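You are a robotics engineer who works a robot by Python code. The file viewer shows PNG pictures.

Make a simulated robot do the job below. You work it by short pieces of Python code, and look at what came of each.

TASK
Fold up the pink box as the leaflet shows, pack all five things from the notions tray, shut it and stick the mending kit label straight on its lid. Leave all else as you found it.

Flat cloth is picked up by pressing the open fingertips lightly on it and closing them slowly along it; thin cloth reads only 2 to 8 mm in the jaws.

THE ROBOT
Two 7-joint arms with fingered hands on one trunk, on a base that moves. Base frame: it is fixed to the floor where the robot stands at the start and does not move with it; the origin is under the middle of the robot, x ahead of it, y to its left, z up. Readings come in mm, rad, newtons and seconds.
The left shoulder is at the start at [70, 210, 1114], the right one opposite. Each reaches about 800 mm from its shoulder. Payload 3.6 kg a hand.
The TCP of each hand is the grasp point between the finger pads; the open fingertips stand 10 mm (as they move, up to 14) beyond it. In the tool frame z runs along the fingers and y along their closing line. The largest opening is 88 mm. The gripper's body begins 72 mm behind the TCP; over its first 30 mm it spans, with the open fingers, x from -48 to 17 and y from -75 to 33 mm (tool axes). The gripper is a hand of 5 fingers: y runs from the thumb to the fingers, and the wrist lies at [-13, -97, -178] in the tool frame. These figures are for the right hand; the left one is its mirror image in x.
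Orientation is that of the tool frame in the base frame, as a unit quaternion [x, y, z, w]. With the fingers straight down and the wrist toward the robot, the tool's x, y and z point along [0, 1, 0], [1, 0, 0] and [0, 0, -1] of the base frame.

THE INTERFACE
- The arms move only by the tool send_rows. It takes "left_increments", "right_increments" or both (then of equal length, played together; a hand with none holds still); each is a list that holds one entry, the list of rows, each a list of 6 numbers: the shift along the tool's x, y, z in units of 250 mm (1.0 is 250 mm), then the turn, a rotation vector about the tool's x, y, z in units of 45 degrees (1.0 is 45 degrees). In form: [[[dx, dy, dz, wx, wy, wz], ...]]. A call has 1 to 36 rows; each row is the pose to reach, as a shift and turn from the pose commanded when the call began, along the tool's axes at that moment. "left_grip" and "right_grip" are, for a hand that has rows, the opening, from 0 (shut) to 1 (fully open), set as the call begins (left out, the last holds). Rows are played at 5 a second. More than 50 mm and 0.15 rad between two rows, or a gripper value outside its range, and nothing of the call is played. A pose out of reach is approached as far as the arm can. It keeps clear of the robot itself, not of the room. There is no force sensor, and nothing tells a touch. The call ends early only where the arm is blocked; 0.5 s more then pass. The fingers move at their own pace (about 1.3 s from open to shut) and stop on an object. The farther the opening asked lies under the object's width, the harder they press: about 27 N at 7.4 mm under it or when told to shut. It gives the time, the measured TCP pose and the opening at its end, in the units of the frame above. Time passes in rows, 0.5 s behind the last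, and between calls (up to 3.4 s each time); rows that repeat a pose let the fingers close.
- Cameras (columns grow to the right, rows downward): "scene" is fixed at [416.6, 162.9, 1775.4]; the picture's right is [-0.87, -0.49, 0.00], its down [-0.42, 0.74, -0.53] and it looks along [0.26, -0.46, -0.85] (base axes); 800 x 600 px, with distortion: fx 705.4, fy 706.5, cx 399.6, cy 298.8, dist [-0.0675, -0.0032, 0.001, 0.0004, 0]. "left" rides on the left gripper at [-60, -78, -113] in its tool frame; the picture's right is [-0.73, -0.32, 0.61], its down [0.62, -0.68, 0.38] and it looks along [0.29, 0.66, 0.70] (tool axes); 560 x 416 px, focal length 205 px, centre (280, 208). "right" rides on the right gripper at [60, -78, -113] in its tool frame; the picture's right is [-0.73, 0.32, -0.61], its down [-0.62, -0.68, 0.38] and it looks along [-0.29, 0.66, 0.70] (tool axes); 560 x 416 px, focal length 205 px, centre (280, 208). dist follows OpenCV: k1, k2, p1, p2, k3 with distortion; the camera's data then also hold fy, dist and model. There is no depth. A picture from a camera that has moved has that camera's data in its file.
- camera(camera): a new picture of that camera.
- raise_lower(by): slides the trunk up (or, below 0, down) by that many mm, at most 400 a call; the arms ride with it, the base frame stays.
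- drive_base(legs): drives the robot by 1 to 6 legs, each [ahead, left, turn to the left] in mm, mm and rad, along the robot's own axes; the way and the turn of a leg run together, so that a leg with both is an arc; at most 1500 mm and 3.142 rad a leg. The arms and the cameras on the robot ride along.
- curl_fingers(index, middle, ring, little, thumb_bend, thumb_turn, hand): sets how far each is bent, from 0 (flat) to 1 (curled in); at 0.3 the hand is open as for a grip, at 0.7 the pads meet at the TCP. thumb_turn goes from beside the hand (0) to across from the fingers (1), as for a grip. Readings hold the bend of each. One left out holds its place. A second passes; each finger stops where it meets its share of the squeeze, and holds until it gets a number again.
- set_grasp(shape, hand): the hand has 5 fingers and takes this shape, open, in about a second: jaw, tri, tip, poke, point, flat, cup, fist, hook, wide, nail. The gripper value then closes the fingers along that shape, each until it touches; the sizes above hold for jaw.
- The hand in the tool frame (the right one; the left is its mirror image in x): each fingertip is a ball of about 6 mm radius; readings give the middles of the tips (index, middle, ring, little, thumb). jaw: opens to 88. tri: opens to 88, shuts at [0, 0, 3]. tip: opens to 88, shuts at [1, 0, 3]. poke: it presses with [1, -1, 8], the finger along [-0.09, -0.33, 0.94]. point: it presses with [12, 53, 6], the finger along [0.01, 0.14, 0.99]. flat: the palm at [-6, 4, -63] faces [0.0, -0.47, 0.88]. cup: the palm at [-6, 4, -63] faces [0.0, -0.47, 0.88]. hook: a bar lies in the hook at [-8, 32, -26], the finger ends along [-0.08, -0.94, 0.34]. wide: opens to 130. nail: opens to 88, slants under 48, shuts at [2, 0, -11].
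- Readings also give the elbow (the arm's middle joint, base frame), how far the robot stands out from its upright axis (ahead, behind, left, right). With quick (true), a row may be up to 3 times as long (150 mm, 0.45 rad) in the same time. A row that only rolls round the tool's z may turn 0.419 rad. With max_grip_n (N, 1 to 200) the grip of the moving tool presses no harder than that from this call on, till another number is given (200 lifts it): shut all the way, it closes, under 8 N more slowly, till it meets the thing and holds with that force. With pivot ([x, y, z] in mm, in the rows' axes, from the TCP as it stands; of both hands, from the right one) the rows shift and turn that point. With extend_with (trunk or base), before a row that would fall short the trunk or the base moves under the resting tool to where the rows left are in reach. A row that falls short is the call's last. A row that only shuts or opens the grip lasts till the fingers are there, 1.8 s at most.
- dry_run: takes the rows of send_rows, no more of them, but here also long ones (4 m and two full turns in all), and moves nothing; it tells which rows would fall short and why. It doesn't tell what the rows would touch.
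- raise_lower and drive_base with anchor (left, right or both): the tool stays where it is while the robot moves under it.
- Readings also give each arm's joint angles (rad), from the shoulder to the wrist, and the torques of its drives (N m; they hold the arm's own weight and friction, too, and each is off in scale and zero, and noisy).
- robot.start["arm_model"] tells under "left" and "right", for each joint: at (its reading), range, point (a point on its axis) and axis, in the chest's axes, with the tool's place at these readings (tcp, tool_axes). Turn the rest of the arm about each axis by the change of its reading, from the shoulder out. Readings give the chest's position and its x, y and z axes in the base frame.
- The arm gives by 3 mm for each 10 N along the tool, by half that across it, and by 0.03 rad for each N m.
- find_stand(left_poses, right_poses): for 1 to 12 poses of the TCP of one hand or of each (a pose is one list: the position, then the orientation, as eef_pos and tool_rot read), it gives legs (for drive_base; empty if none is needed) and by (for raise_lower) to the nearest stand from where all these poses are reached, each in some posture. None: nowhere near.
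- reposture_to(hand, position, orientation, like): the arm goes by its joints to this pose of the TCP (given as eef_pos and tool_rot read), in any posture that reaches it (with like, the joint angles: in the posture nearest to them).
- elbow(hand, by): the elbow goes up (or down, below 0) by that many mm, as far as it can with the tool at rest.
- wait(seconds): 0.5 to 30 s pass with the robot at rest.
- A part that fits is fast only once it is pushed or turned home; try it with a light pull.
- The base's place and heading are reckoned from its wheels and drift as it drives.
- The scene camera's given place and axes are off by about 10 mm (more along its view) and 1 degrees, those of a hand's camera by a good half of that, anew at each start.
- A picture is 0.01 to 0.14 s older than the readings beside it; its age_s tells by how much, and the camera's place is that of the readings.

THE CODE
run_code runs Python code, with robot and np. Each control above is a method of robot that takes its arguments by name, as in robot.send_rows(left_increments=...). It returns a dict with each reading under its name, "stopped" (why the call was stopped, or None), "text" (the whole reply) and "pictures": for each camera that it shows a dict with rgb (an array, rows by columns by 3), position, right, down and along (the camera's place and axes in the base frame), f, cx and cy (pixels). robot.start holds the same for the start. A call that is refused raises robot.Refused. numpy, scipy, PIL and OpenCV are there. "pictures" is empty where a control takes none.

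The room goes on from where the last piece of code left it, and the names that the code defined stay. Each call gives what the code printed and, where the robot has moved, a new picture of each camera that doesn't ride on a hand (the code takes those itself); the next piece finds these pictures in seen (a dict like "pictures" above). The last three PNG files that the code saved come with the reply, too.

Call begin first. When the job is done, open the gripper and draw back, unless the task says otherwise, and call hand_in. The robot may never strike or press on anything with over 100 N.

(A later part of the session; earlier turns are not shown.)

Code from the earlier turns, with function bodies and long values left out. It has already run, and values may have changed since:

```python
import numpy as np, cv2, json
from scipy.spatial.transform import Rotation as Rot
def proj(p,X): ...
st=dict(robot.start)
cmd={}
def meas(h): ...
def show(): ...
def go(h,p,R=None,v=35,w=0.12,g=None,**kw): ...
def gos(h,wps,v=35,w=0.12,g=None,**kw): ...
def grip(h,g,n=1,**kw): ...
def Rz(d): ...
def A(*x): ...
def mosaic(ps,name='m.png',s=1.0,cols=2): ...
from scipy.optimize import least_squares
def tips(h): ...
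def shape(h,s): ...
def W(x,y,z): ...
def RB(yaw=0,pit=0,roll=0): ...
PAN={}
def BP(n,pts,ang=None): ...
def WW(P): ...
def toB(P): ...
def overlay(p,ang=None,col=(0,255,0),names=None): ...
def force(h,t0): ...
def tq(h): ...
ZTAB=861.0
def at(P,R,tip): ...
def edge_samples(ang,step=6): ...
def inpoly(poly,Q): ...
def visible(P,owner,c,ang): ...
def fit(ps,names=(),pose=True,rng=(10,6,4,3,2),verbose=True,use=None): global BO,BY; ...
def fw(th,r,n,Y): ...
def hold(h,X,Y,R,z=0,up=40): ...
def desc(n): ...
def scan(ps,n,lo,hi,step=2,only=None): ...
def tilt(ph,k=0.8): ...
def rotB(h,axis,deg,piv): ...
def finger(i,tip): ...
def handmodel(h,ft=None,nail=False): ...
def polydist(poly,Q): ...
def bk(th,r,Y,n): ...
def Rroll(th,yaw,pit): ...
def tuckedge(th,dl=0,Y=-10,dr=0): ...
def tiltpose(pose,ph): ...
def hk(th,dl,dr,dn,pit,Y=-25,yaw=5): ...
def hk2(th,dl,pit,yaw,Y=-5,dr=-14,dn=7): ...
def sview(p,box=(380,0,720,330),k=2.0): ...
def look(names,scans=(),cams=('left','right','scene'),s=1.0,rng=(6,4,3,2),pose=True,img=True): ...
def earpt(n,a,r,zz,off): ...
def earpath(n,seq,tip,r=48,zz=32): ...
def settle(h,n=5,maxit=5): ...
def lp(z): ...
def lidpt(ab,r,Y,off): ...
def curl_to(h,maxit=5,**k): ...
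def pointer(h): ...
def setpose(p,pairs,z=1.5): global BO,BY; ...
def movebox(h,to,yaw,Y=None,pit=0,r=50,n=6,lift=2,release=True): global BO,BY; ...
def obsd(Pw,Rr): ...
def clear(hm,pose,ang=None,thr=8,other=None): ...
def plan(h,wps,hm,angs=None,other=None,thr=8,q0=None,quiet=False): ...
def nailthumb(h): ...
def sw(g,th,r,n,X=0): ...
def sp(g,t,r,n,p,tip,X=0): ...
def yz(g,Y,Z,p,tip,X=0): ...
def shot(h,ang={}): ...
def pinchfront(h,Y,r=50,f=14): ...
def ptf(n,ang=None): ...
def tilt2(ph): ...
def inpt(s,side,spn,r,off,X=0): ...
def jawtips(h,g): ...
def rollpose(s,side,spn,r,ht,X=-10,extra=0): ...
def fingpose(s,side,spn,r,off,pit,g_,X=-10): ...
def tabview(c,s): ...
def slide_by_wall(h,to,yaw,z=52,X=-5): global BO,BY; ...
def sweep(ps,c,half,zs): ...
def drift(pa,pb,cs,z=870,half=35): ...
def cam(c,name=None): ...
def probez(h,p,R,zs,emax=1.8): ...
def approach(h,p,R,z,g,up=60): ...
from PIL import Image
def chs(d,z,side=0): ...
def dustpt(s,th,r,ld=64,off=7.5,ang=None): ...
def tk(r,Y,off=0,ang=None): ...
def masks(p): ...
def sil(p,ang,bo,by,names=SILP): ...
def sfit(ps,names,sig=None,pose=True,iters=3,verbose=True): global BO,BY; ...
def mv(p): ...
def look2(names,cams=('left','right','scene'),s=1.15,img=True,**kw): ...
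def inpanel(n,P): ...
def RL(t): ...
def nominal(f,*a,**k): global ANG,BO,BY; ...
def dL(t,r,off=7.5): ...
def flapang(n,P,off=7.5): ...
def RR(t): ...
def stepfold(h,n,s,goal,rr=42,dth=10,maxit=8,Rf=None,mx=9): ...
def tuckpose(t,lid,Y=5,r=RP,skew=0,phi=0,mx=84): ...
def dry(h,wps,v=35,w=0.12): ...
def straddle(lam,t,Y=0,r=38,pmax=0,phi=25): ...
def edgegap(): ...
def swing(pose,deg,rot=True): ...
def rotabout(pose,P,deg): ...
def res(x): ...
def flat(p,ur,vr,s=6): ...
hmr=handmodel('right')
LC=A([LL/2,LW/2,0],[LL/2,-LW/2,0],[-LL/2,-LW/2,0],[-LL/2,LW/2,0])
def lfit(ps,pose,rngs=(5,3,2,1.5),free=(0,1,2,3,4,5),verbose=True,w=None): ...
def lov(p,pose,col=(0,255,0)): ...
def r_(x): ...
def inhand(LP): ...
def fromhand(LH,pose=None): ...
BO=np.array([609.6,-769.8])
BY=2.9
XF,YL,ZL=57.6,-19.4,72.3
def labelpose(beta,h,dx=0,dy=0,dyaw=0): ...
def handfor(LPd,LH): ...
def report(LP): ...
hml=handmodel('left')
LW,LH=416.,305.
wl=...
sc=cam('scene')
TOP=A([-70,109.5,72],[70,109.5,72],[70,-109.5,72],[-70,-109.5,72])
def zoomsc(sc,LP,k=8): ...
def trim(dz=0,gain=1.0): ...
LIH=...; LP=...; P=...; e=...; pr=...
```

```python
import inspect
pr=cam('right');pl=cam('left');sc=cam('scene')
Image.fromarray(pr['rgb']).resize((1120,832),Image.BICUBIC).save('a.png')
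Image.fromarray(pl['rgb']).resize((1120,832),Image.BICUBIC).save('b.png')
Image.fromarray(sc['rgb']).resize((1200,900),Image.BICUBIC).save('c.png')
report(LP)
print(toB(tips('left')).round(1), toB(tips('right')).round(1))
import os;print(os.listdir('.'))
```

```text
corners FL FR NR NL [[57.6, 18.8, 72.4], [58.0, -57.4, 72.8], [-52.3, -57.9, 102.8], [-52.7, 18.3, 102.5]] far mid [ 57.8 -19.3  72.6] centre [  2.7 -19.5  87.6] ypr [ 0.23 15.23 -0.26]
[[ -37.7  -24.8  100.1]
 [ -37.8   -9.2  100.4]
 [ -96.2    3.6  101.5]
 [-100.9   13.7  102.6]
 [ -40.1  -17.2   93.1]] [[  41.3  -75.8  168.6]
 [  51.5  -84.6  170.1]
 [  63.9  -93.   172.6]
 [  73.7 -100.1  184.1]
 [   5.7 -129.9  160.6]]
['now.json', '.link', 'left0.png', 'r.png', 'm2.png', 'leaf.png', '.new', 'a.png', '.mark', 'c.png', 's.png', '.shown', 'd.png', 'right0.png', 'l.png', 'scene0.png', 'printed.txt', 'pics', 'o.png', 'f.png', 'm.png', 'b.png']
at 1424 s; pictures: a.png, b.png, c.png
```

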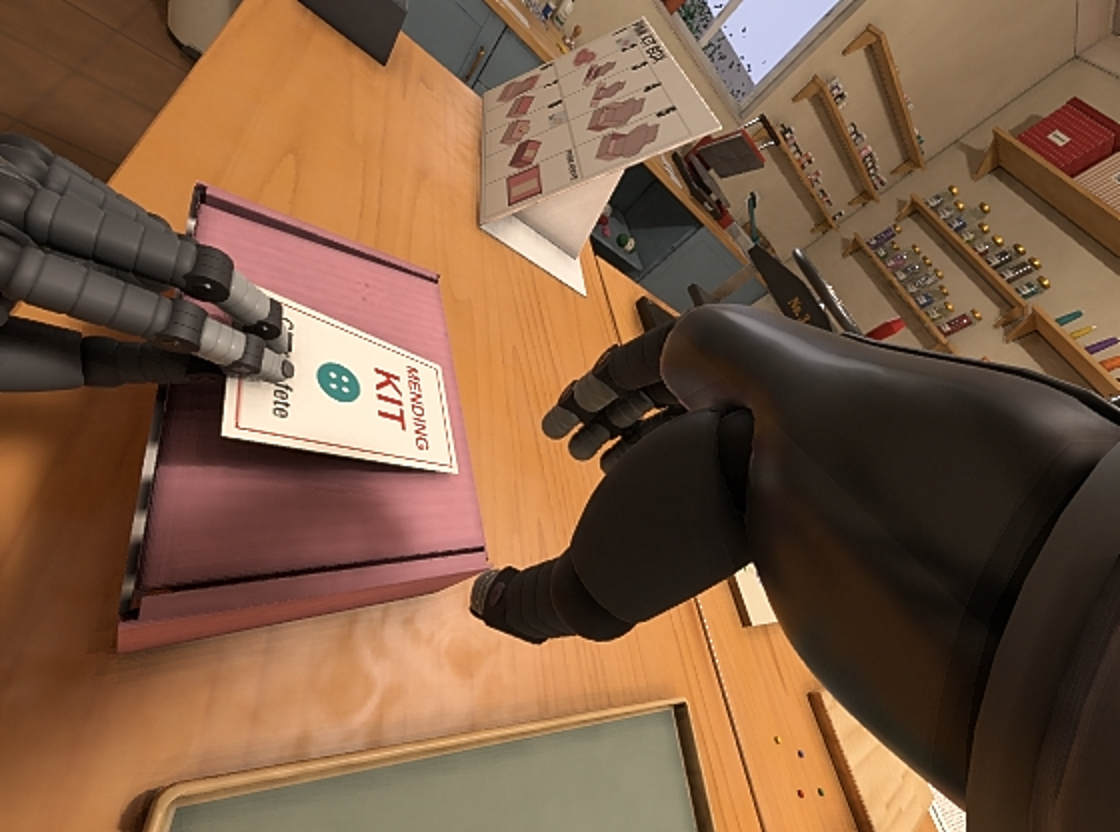

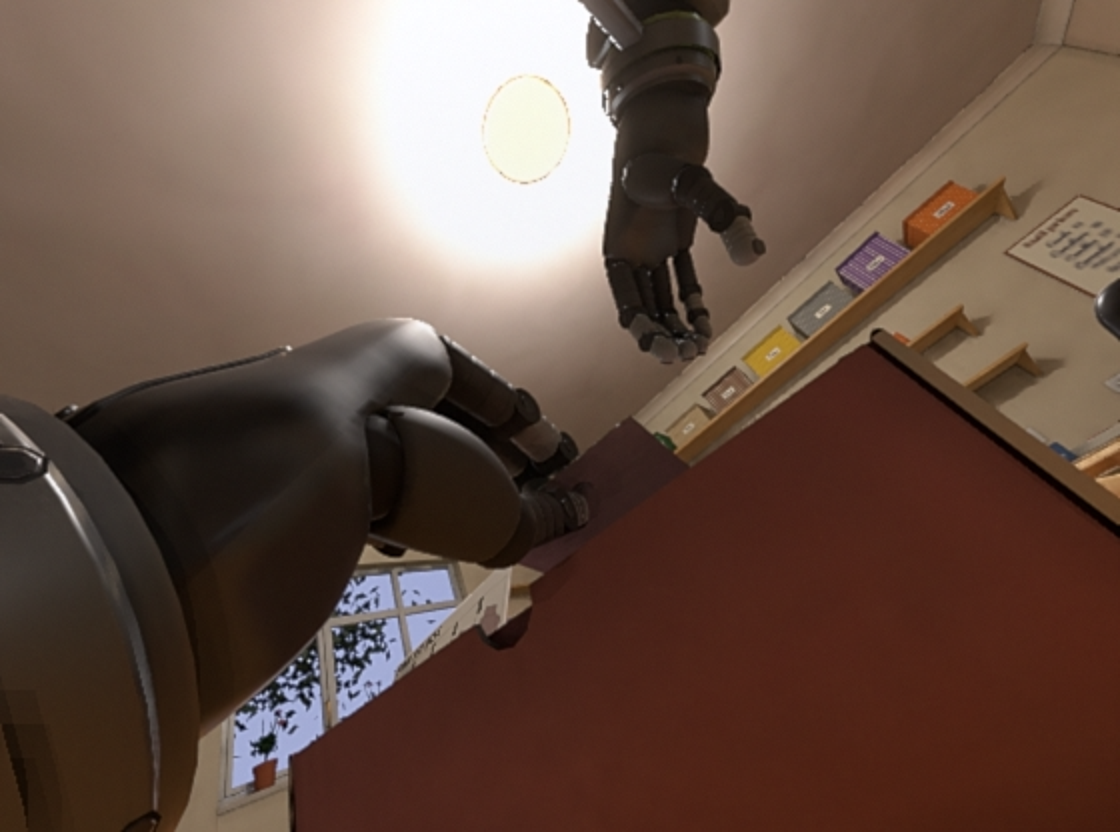

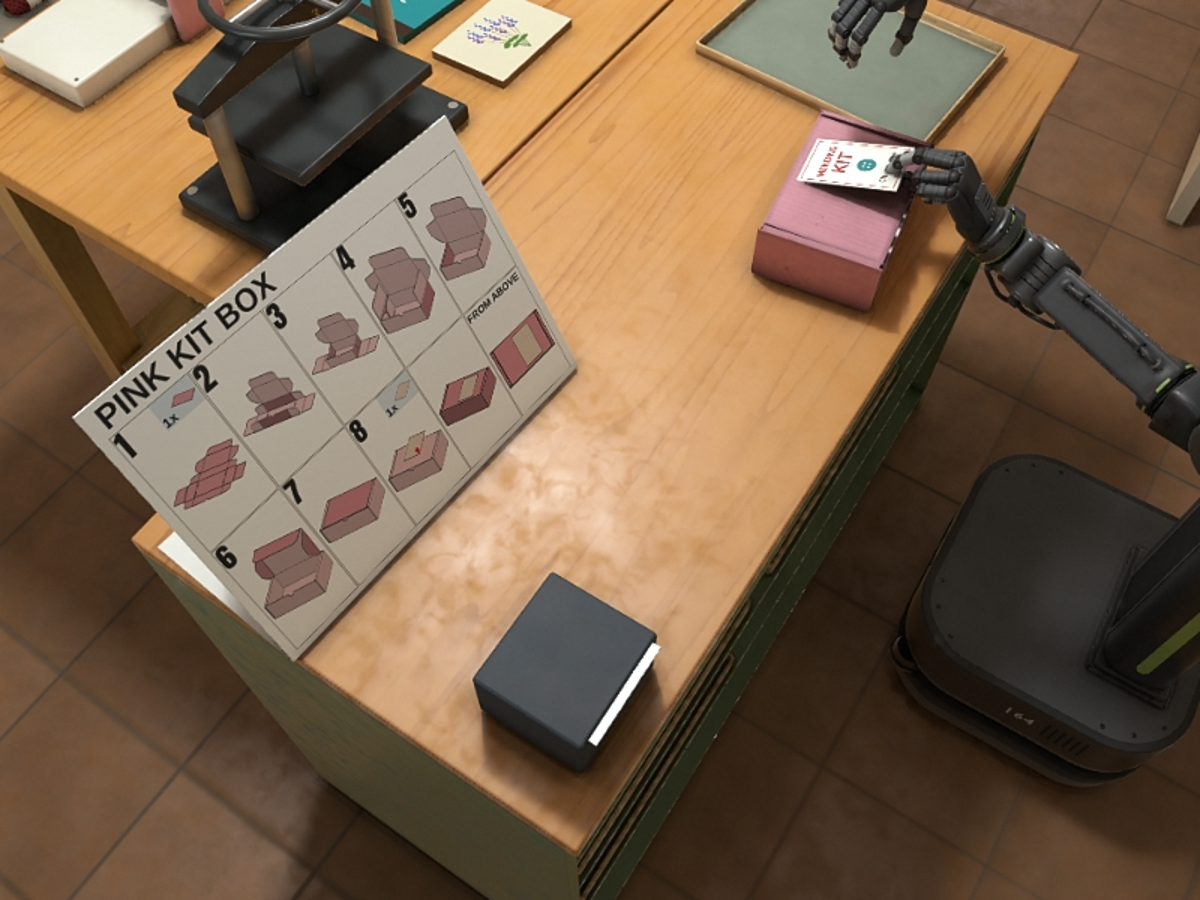

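```python
grip('right',0.6,1,max_grip_n=200)
shape('right','tri')
grip('right',0.5,3)
print(st['right_fingertips'])
hm=handmodel('right');hl=handmodel('left')
wps=[(W(42,-40,150),RB(90)),(W(42,-19,120),RB(90)),(W(42,-19,95),RB(90)),(W(42,-19,85),RB(90))]
plan('right',wps,hm,other=(hl,meas('left')))
```

```text
[[7.4, 28.1, 3.5], [-8.0, 28.3, 2.6], [-21.0, -6.7, -46.9], [-30.1, -6.9, -52.4], [-0.3, -27.7, 3.4]]
0 [ 42. -40. 150.] q [ 1.5  0.2 -1.5  1.   1.9 -1.2 -0.9] e0 m0.26 {}
1 [ 42. -19. 120.] q [ 1.4  0.1 -1.5  1.   1.9 -1.1 -1. ] e0 m0.31 {}
2 [ 42. -19.  95.] q [ 1.4  0.1 -1.5  1.   1.9 -1.1 -1. ] e0 m0.33 {}
3 [ 42. -19.  85.] q [ 1.3  0.1 -1.5  0.9  1.9 -1.1 -1. ] e0 m0.33 {'thT-lid': 3, 'idxT-lid': 4, 'midT-lid': 4}
at 1427 s; pictures: scene
```

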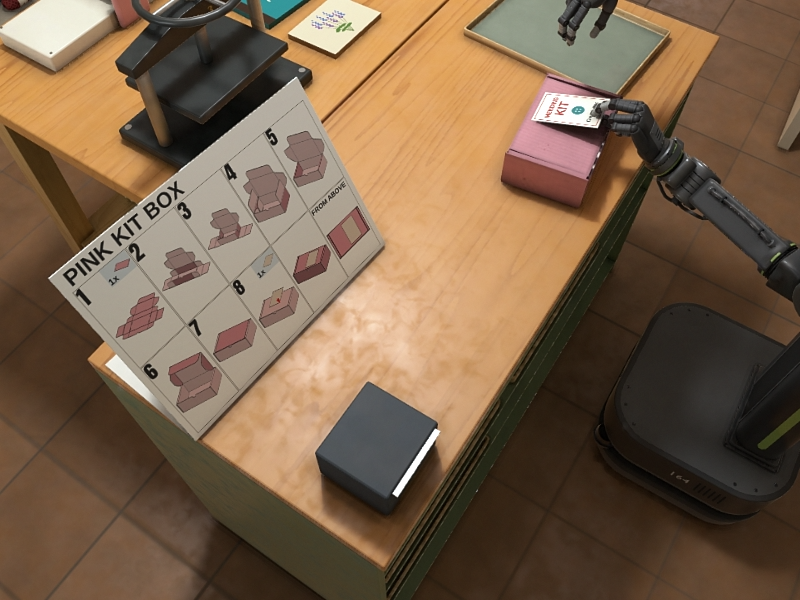

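```python
gos('right',[(W(46,-40,150),RB(90)),(W(46,-19,120),RB(90))],v=25,w=0.1)
go('right',W(46,-19,96),RB(90),v=10)
settle('right') if False else None
grip('right',None,3)
print(toB(tips('right')).round(1))
pr=cam('right');sc=cam('scene')
LP2=lfit([pr],LP,rngs=(3,2,1.5));report(LP2)
Image.fromarray(lov(pr,LP)['rgb']).resize((1120,832),Image.BICUBIC).save('a.png')
Image.fromarray(sc['rgb'][20:240,470:700]).resize((920,880),Image.BICUBIC).save('c.png')
```

```text
[[ 40.3   9.4  94.4]
 [ 55.1   9.8  94.4]
 [ 67.9 -25.  142. ]
 [ 77.4 -26.1 147.9]
 [ 47.  -47.   93.6]]
label [ 612.4 -786.3  945.2] ypr [ 3.19 12.62 -2.15] n [60] med 0.03
corners FL FR NR NL [[57.3, 21.8, 70.3], [58.3, -54.4, 73.1], [-53.3, -54.9, 98.1], [-54.3, 21.2, 95.3]] far mid [ 57.8 -16.3  71.7] centre [  2.  -16.6  84.2] ypr [ 0.29 12.62 -2.15]
at 1431 s; pictures: scene, a.png, c.png
```

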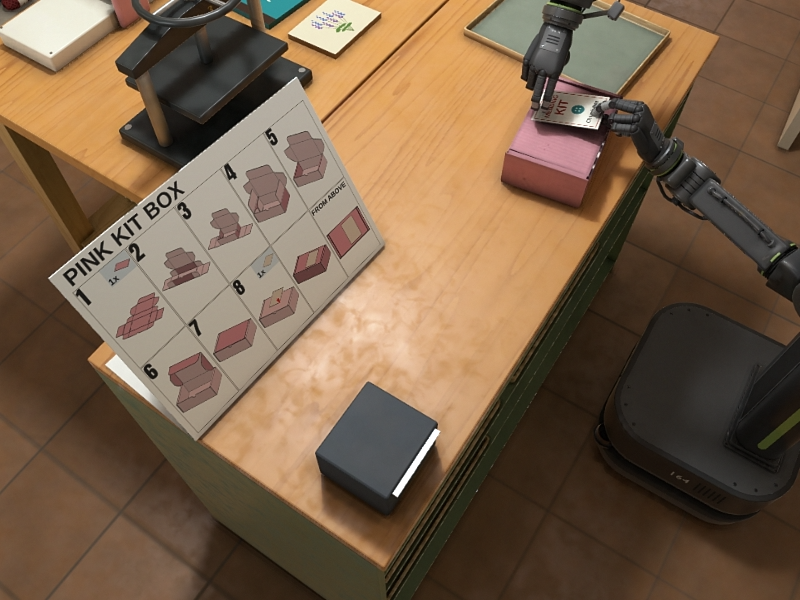

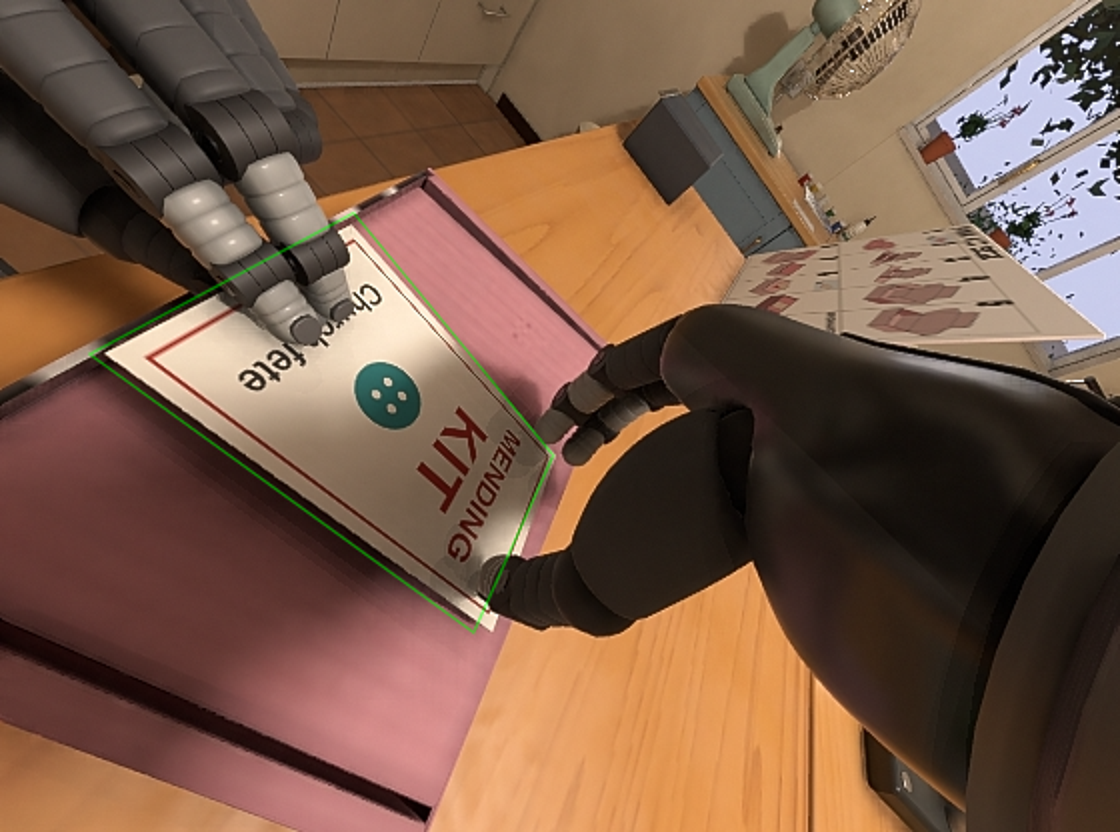

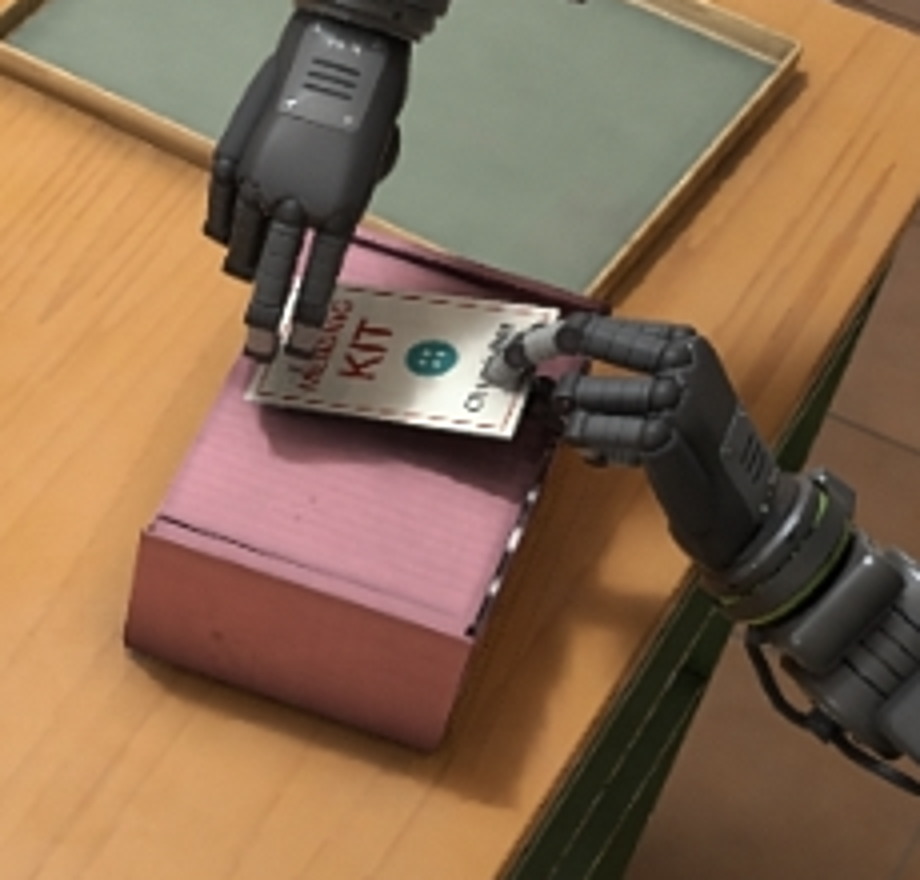

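```python
LP2=lfit([pr],LP,rngs=(8,5,3,2,1.5));report(LP2)
q=overlay(lov(pr,LP2,(255,255,0)),names=['lid'] if 'lid' in PAN else None)
Image.fromarray(q['rgb']).resize((1120,832),Image.BICUBIC).save('a.png')
print(BP('lid',PAN['lid'][3]).round(1), XF,YL,ZL, list(PAN))
def orthoB(p,xr,yr,Z,s=4,name='o.png',grid=10,slope=0.0):
    xs=np.arange(xr[1],xr[0],-1/s);ys=np.arange(yr[1],yr[0],-1/s)
    Y,X=np.meshgrid(ys,xs)
    P=np.stack([X.ravel(),Y.ravel(),Z+slope*X.ravel()],1)
    P=Rz(BY).apply(P)+A(BO[0],BO[1],ZTAB)
    uv=proj(p,P).astype(np.float32).reshape(X.shape+(2,))
    im=cv2.remap(np.ascontiguousarray(p['rgb']),uv[...,0],uv[...,1],cv2.INTER_CUBIC)
    if grid:
        ov=im.copy()
        for x in range(int(np.ceil(xr[0]/grid))*grid,int(xr[1]),grid):
            r=int((xr[1]-x)*s);cv2.line(ov,(0,r),(im.shape[1],r),(0,255,255),1)
        for y in range(int(np.ceil(yr[0]/grid))*grid,int(yr[1]),grid):
            c=int((yr[1]-y)*s);cv2.line(ov,(c,0),(c,im.shape[0]),(0,255,255),1)
        im=cv2.addWeighted(ov,0.2,im,0.8,0)
        for x in range(int(np.ceil(xr[0]/grid))*grid,int(xr[1]),grid):
            r=int((xr[1]-x)*s);cv2.putText(im,str(x),(2,r-2),0,0.4,(255,255,0),1)
        for y in range(int(np.ceil(yr[0]/grid))*grid,int(yr[1]),grid):
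            c=int((yr[1]-y)*s);cv2.putText(im,str(y),(c+2,12),0,0.4,(255,255,0),1)
    if name: Image.fromarray(im).save(name)
    return im
orthoB(pr,(-90,90),(-130,130),72,4,grid=20);
```

```text
label [ 612.4 -786.2  945.1] ypr [ 3.1  12.47 -2.08] n [60] med 0.02
corners FL FR NR NL [[57.3, 21.7, 70.4], [58.2, -54.4, 73.1], [-53.4, -54.8, 97.8], [-54.3, 21.3, 95.1]] far mid [ 57.7 -16.4  71.7] centre [  1.9 -16.6  84.1] ypr [ 0.2  12.47 -2.08]
[[ 69.3 -97.5  71.7]
 [-64.1 -97.5  67. ]
 [-64.1  97.5  67. ]
 [ 69.3  97.5  71.7]] 57.6 -19.4 72.3 ['base', 'front', 'back', 'lid', 'tuck', 'efL', 'ebL', 'dustL', 'sideL', 'spL', 'inL', 'efR', 'ebR', 'dustR', 'sideR', 'spR', 'inR']
at 1431 s; pictures: a.png, o.png
```

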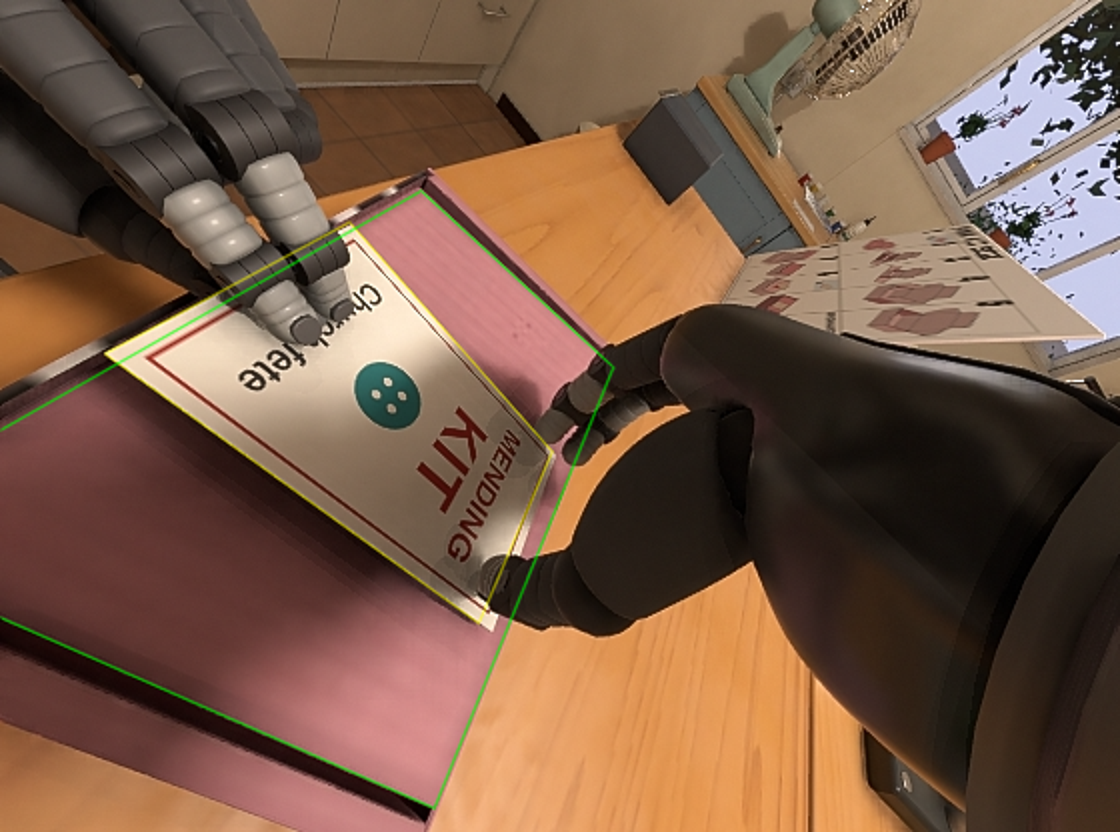

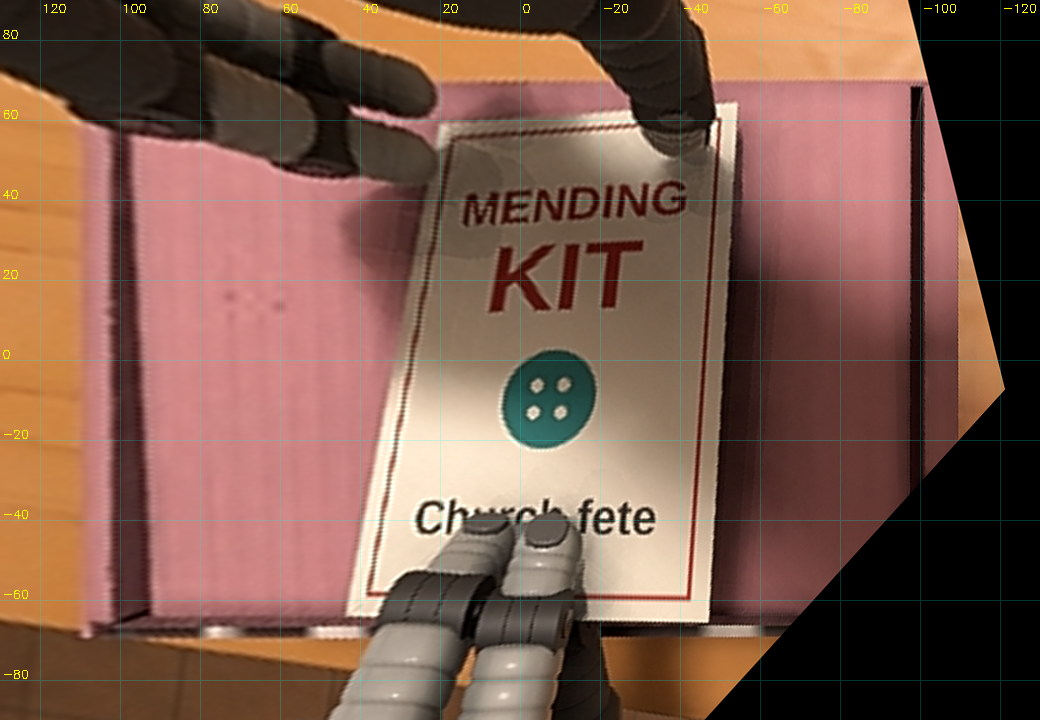

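```python
src=inspect.getsource(lfit).replace('def lfit(','def lfit2(').replace("(gm>12)&(inn[:,1]>125)&(inn[:,1]>0.78*inn[:,0])","(gm>8)&(inn[:,1]>70)&(inn[:,1]>0.72*inn[:,0])")
exec(src)
LP2=lfit2([pr],LP2,rngs=(5,3,2,1.5));report(LP2)
Image.fromarray(lov(pr,LP2)['rgb'][90:340,30:320]).resize((1160,1000),Image.BICUBIC).save('a.png')
Image.fromarray(pr['rgb'][90:340,30:320]).resize((1160,1000),Image.BICUBIC).save('b.png')
print(toB(pr['position']))
```

```text
label [ 612.2 -786.   944.7] ypr [ 3.18 12.6  -1.78] n [129] med 0.03
corners FL FR NR NL [[57.1, 22.0, 70.1], [58.0, -54.2, 72.4], [-53.6, -54.7, 97.3], [-54.5, 21.5, 95.0]] far mid [ 57.5 -16.1  71.2] centre [  1.7 -16.4  83.7] ypr [ 0.28 12.6  -1.78]
[ -3.15 -87.74 206.47]
at 1431 s; pictures: a.png, b.png
```

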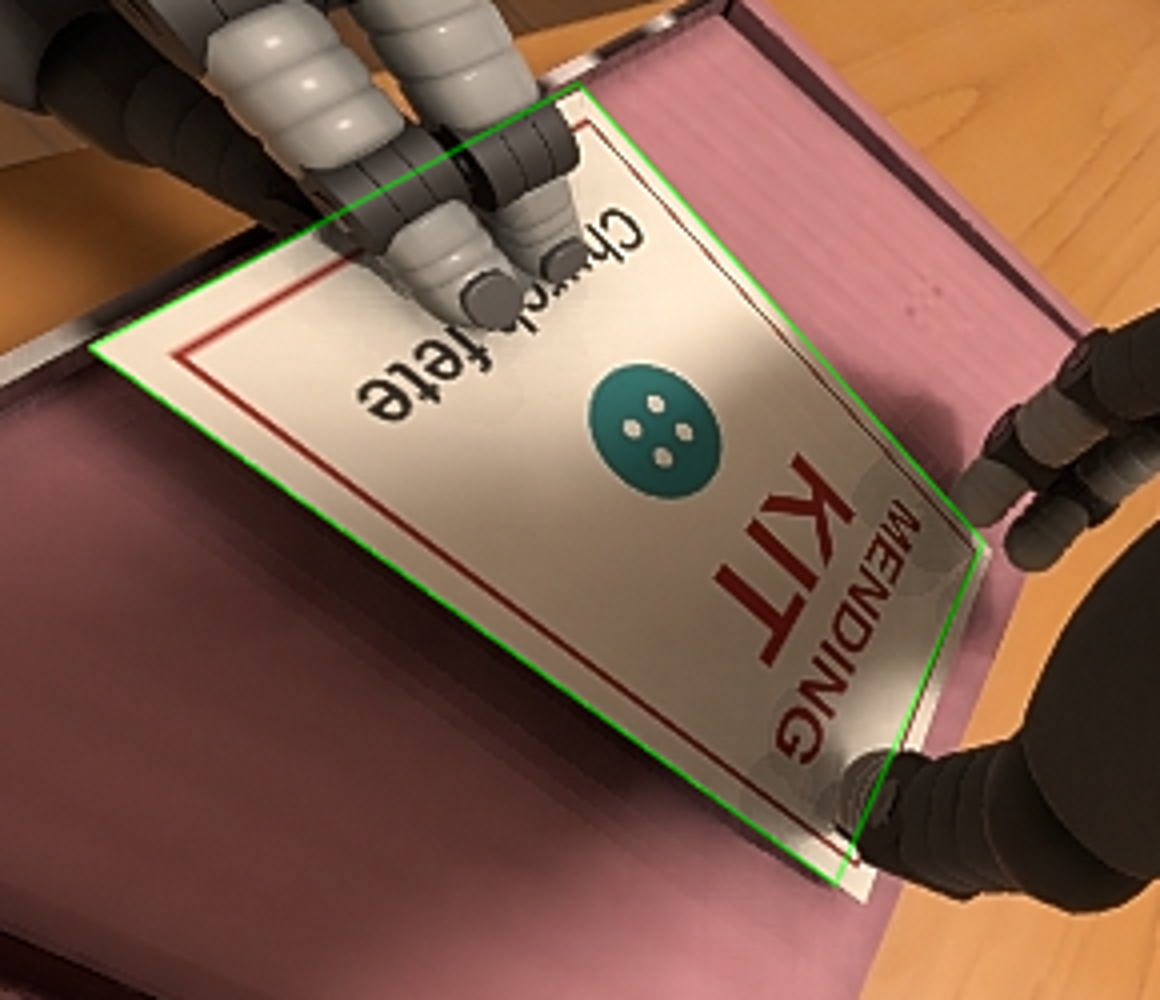

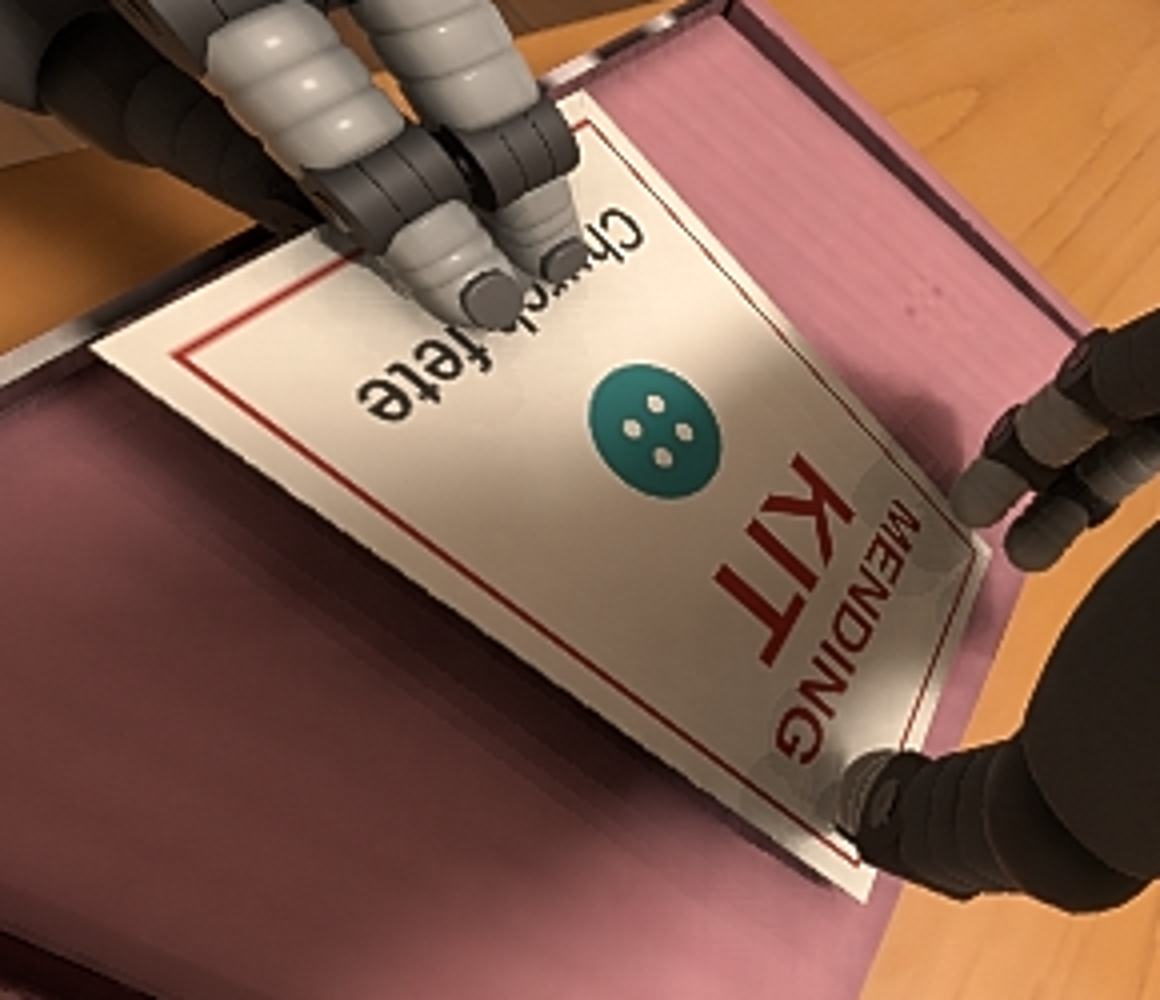

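```python
def cfit(p,uv,pose):
    uv=np.array(uv,float)
    def res(x): return (proj(p,pose[0]+x[:3]+(Rot.from_rotvec(x[3:]/100)*pose[1]).apply(LC))-uv).ravel()
    r=least_squares(res,np.zeros(6));print('res',r.fun.round(2))
    return pose[0]+r.x[:3],Rot.from_rotvec(r.x[3:]/100)*pose[1]
uv=(np.array([[992,552],[866,904],[90,347],[582,87]])+0.5)/4-0.5+[30,90]
LP3=cfit(pr,uv,LP2);report(LP3)
LP4=lfit2([pr],LP3,rngs=(1,1));report(LP4)
Image.fromarray(lov(pr,LP4)['rgb'][90:340,30:320]).resize((1160,1000),Image.BICUBIC).save('a.png')
```

```text
res [-0.14 -0.29  0.04  0.06 -0.09 -0.    0.22  0.15]
corners FL FR NR NL [[59.0, 19.8, 72.1], [61.2, -56.0, 79.2], [-50.3, -56.8, 104.5], [-52.5, 19.0, 97.5]] far mid [ 60.1 -18.1  75.7] centre [  4.3 -18.5  88.3] ypr [ 0.43 12.8  -5.46]
label [ 614.6 -788.1  949.1] ypr [ 3.22 12.59 -5.19] n [128] med 0.04
corners FL FR NR NL [[58.9, 19.8, 72.3], [60.9, -56.1, 79.0], [-50.7, -56.7, 103.9], [-52.6, 19.1, 97.2]] far mid [ 59.9 -18.2  75.7] centre [  4.1 -18.5  88.1] ypr [ 0.32 12.59 -5.19]
at 1431 s; pictures: a.png
```

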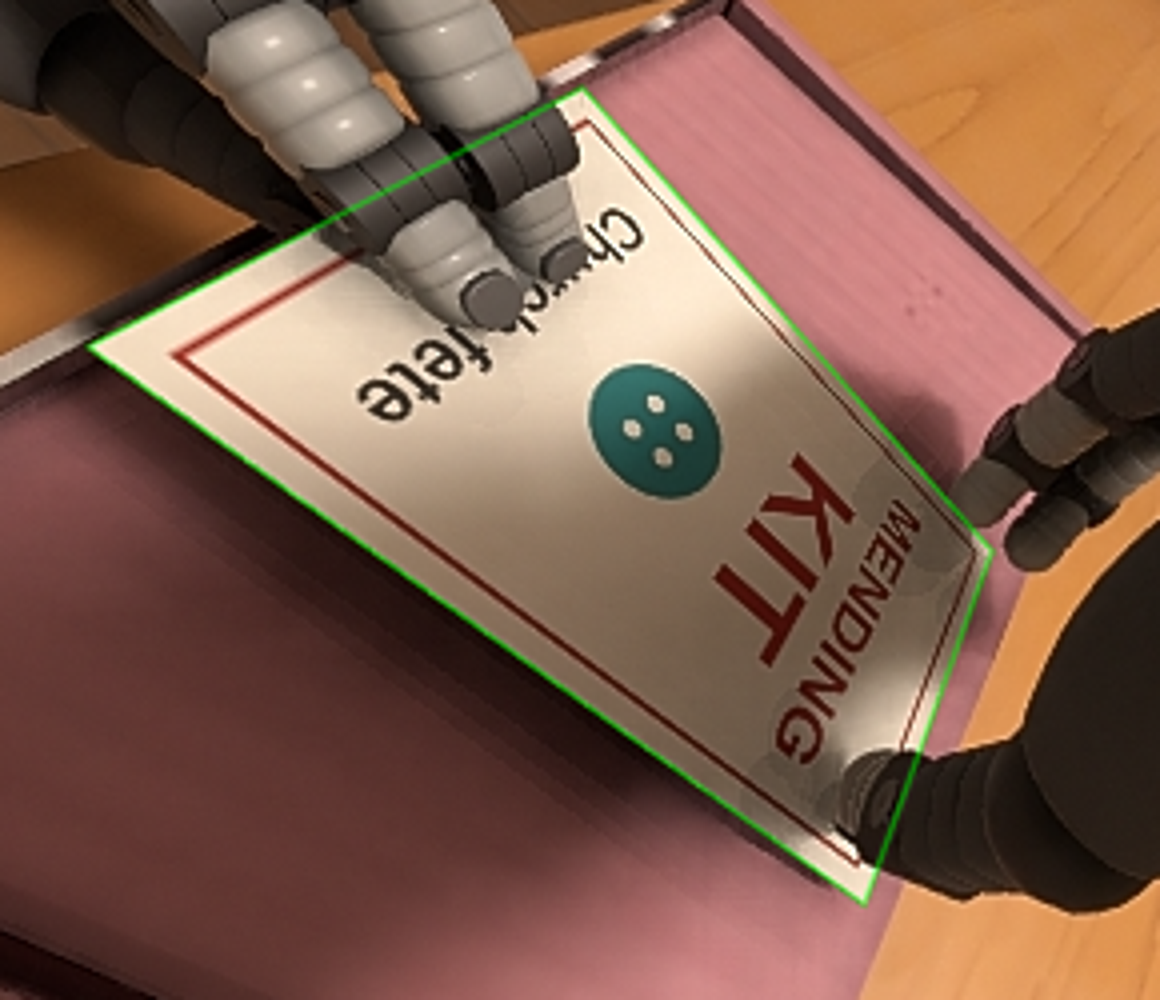

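```python
LP=LP4
t0r=tq('right');e0r=meas('right')[0]-cmd['right'][0]
for z in [91,88,86]:
    go('right',W(46,-19,z),RB(90),v=3)
    print(z,'err',(meas('right')[0]-cmd['right'][0]-e0r).round(2),'F',force('right',t0r).round(1),toB(tips('right'))[[0,1,4]].round(1).tolist())
pr=cam('right')
Image.fromarray(pr['rgb'][70:340,10:320]).resize((1240,1080),Image.BICUBIC).save('a.png')
```

```text
91 err [-0.7  0.2  0.3] F [-0.4 -1.9  1.6] [[39.5, 9.7, 89.7], [54.3, 10.0, 89.7], [46.4, -46.7, 88.9]]
88 err [-0.7  0.1  0.4] F [ 0.  -0.4  1.2] [[39.5, 9.6, 86.8], [54.3, 9.9, 86.8], [46.4, -46.8, 86.0]]
86 err [-0.1  0.3  0.1] F [-0.7 -1.9  2. ] [[40.1, 9.7, 84.5], [54.9, 10.1, 84.5], [47.0, -46.7, 83.7]]
at 1433 s; pictures: scene, a.png
```

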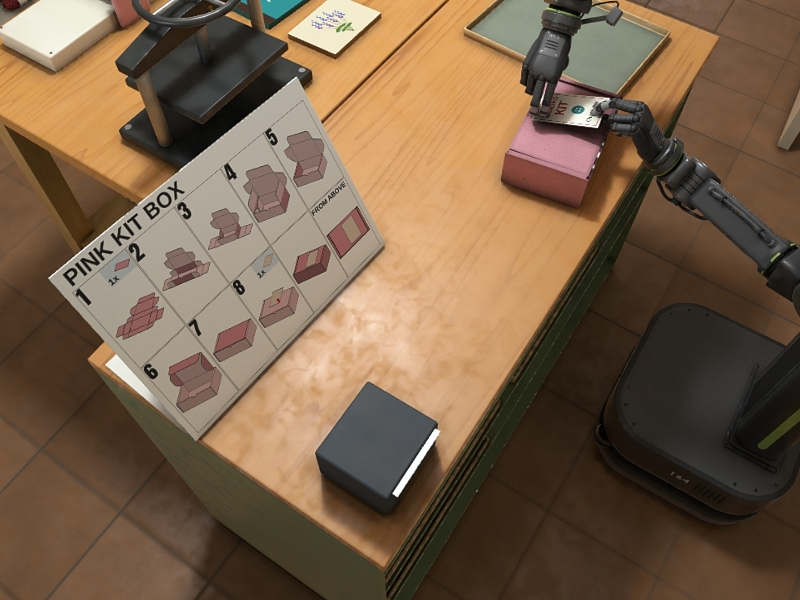

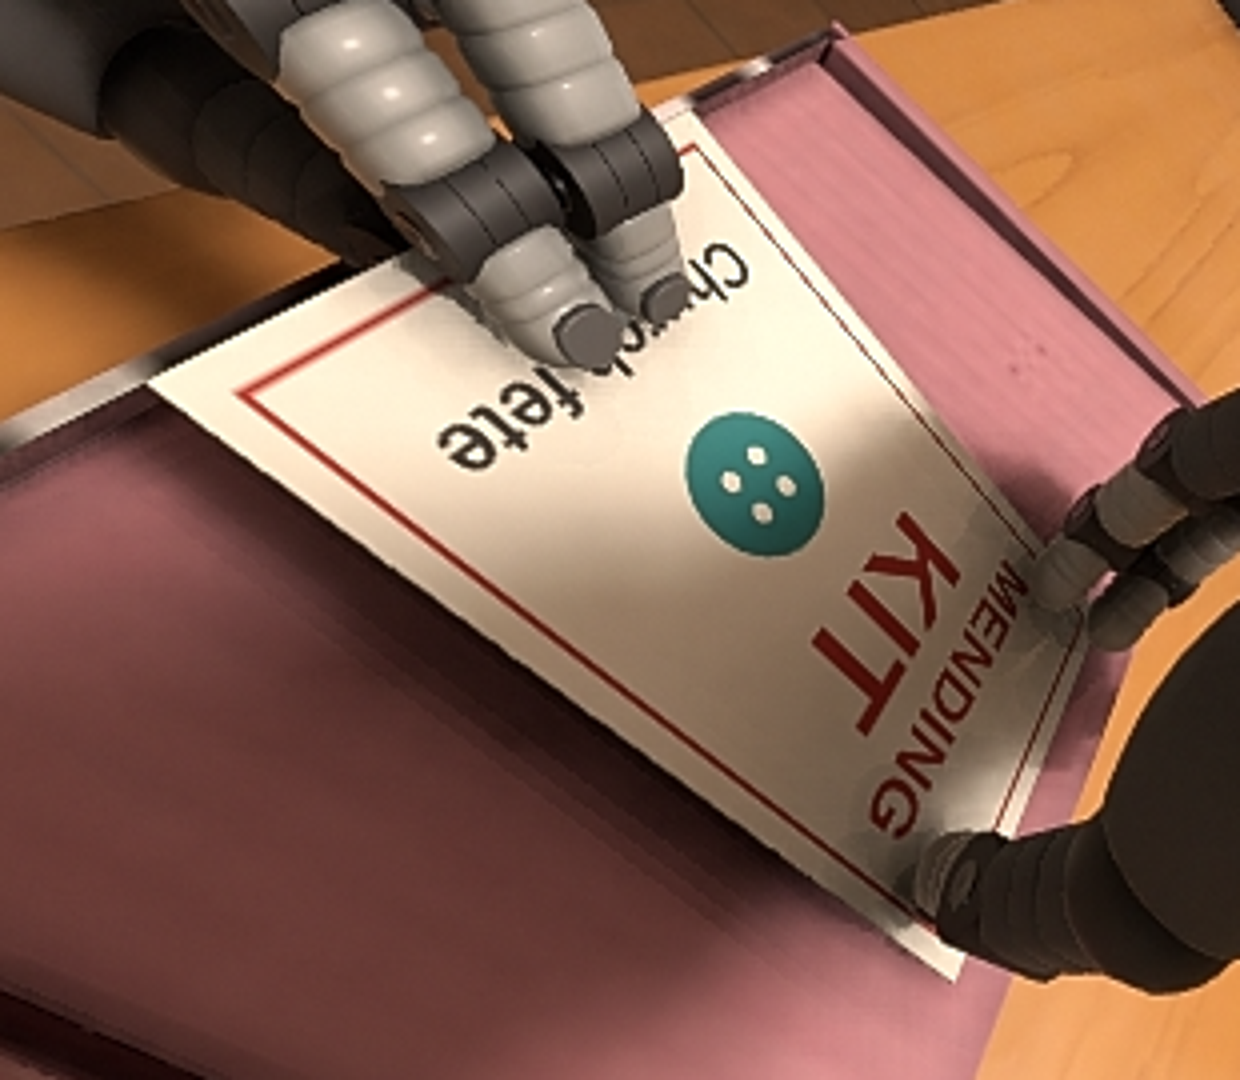

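```python
uv=(np.array([[1090,622],[956,984],[147,382],[692,110]])+0.5)/4-0.5+[10,70]
LP3=cfit(pr,uv,LP);report(LP3)
LP=lfit2([pr],LP3,rngs=(1,1));report(LP)
for z in [84.5,83]:
    go('right',W(46,-19,z),RB(90),v=3)
    print(z,'err',(meas('right')[0]-cmd['right'][0]-e0r).round(2),'F',force('right',t0r).round(1),toB(tips('right'))[[0,1,4]].round(1).tolist())
    pr=cam('right');LP=lfit2([pr],LP,rngs=(1.5,1,1));report(LP)
Image.fromarray(lov(pr,LP)['rgb'][70:340,10:320]).resize((1240,1080),Image.BICUBIC).save('a.png')
```

```text
res [ 0.11 -0.49 -0.23  0.59  0.3  -0.05 -0.38 -0.16]
corners FL FR NR NL [[57.7, 19.5, 69.9], [59.8, -56.6, 73.7], [-50.0, -58.0, 105.5], [-52.1, 18.1, 101.7]] far mid [ 58.8 -18.6  71.8] centre [  3.9 -19.3  87.7] ypr [ 0.73 16.16 -3.03]
label [ 613.8 -788.4  948.7] ypr [ 3.34 14.41 -1.37] n [112] med 0.06
corners FL FR NR NL [[58.1, 19.7, 72.6], [59.2, -56.5, 74.3], [-51.5, -57.4, 102.8], [-52.6, 18.8, 101.0]] far mid [ 58.6 -18.4  73.4] centre [  3.3 -18.8  87.7] ypr [ 0.44 14.41 -1.37]
84.5 err [0.  0.1 1.3] F [-0.2 -0.8  3.4] [[39.8, 9.3, 83.7], [55.0, 9.9, 84.2], [47.1, -46.9, 83.4]]
label [ 613.8 -788.4  948.5] ypr [ 3.29 14.34 -0.92] n [104] med 0.02
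corners FL FR NR NL [[58.2, 19.7, 72.7], [59.0, -56.5, 73.9], [-51.7, -57.3, 102.2], [-52.5, 18.9, 101.1]] far mid [ 58.6 -18.4  73.3] centre [  3.2 -18.8  87.5] ypr [ 0.39 14.34 -0.92]
83 err [0.  0.  2.8] F [-0.  -0.7  5.8] [[39.8, 9.2, 83.7], [55.0, 9.8, 84.2], [47.1, -47.0, 83.4]]
label [ 612.4 -787.9  946. ] ypr [ 3.4  14.85  0.04] n [95] med 0.08
corners FL FR NR NL [[56.8, 20.4, 70.4], [57.5, -55.8, 70.4], [-53.0, -56.8, 99.6], [-53.7, 19.4, 99.7]] far mid [ 57.1 -17.7  70.4] centre [  1.9 -18.2  85. ] ypr [ 0.5  14.85  0.04]
at 1434 s; pictures: scene, a.png
```

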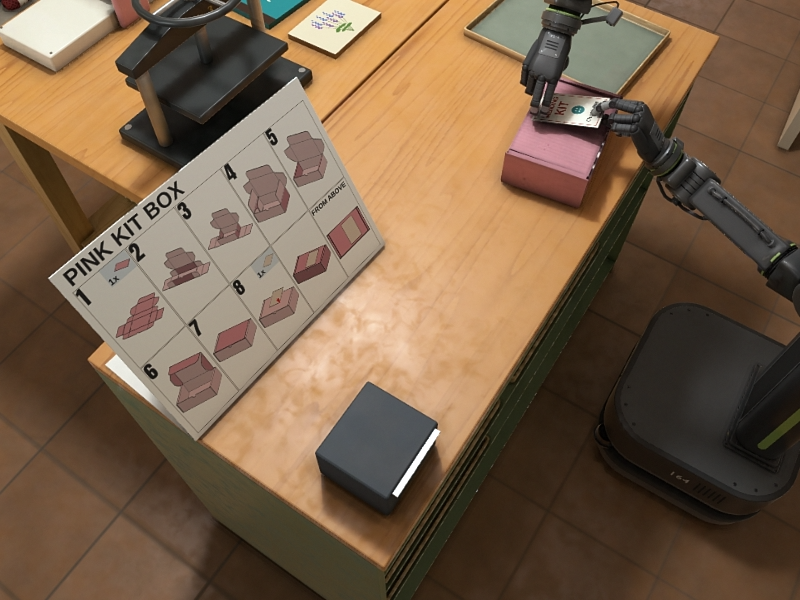

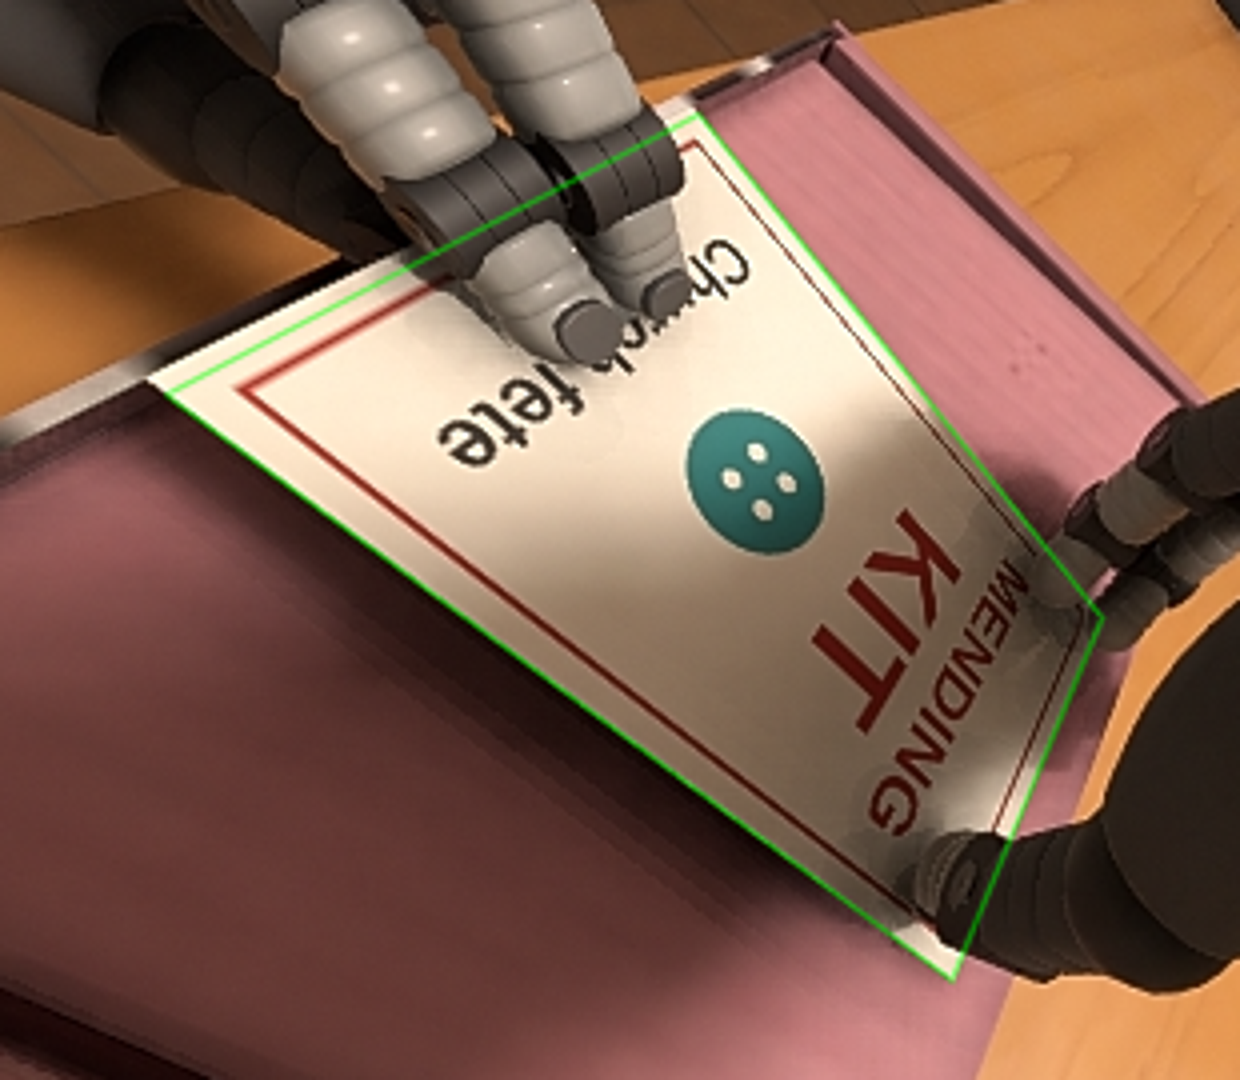

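```python
LP=LP3
pL0,RL0=cmd['left']
t0l=tq('left');e0l=meas('left')[0]-cmd['left'][0]
grip('left',0.08,4,max_grip_n=200)
print(st['left_opening'] if 'left_opening' in st else [k for k in st if 'left' in k])
print(toB(tips('left'))[[0,1,4]].round(1).tolist(),'errL',(meas('left')[0]-cmd['left'][0]-e0l).round(2),'errR',(meas('right')[0]-cmd['right'][0]-e0r).round(2))
pr=cam('right');pl=cam('left')
Image.fromarray(pr['rgb'][70:340,10:320]).resize((1240,1080),Image.BICUBIC).save('a.png')
Image.fromarray(pl['rgb'][170:340,170:400]).resize((920,680),Image.BICUBIC).save('b.png')
```

```text
['left_eef_pos', 'left_tool_rot', 'left_grip_width', 'left_shape', 'left_bend', 'left_fingertips', 'left_joint angles', 'left_joint torques', 'left_elbow', 'trunk travel left (down, up)', "left joints allow a turn about the tool's z of"]
[[-39.1, -25.1, 104.7], [-40.6, -12.2, 103.9], [-42.4, -18.5, 87.9]] errL [-0.4 -0.1  0.1] errR [ 0.1 -0.1  1.6]
at 1436 s; pictures: scene, a.png, b.png
```

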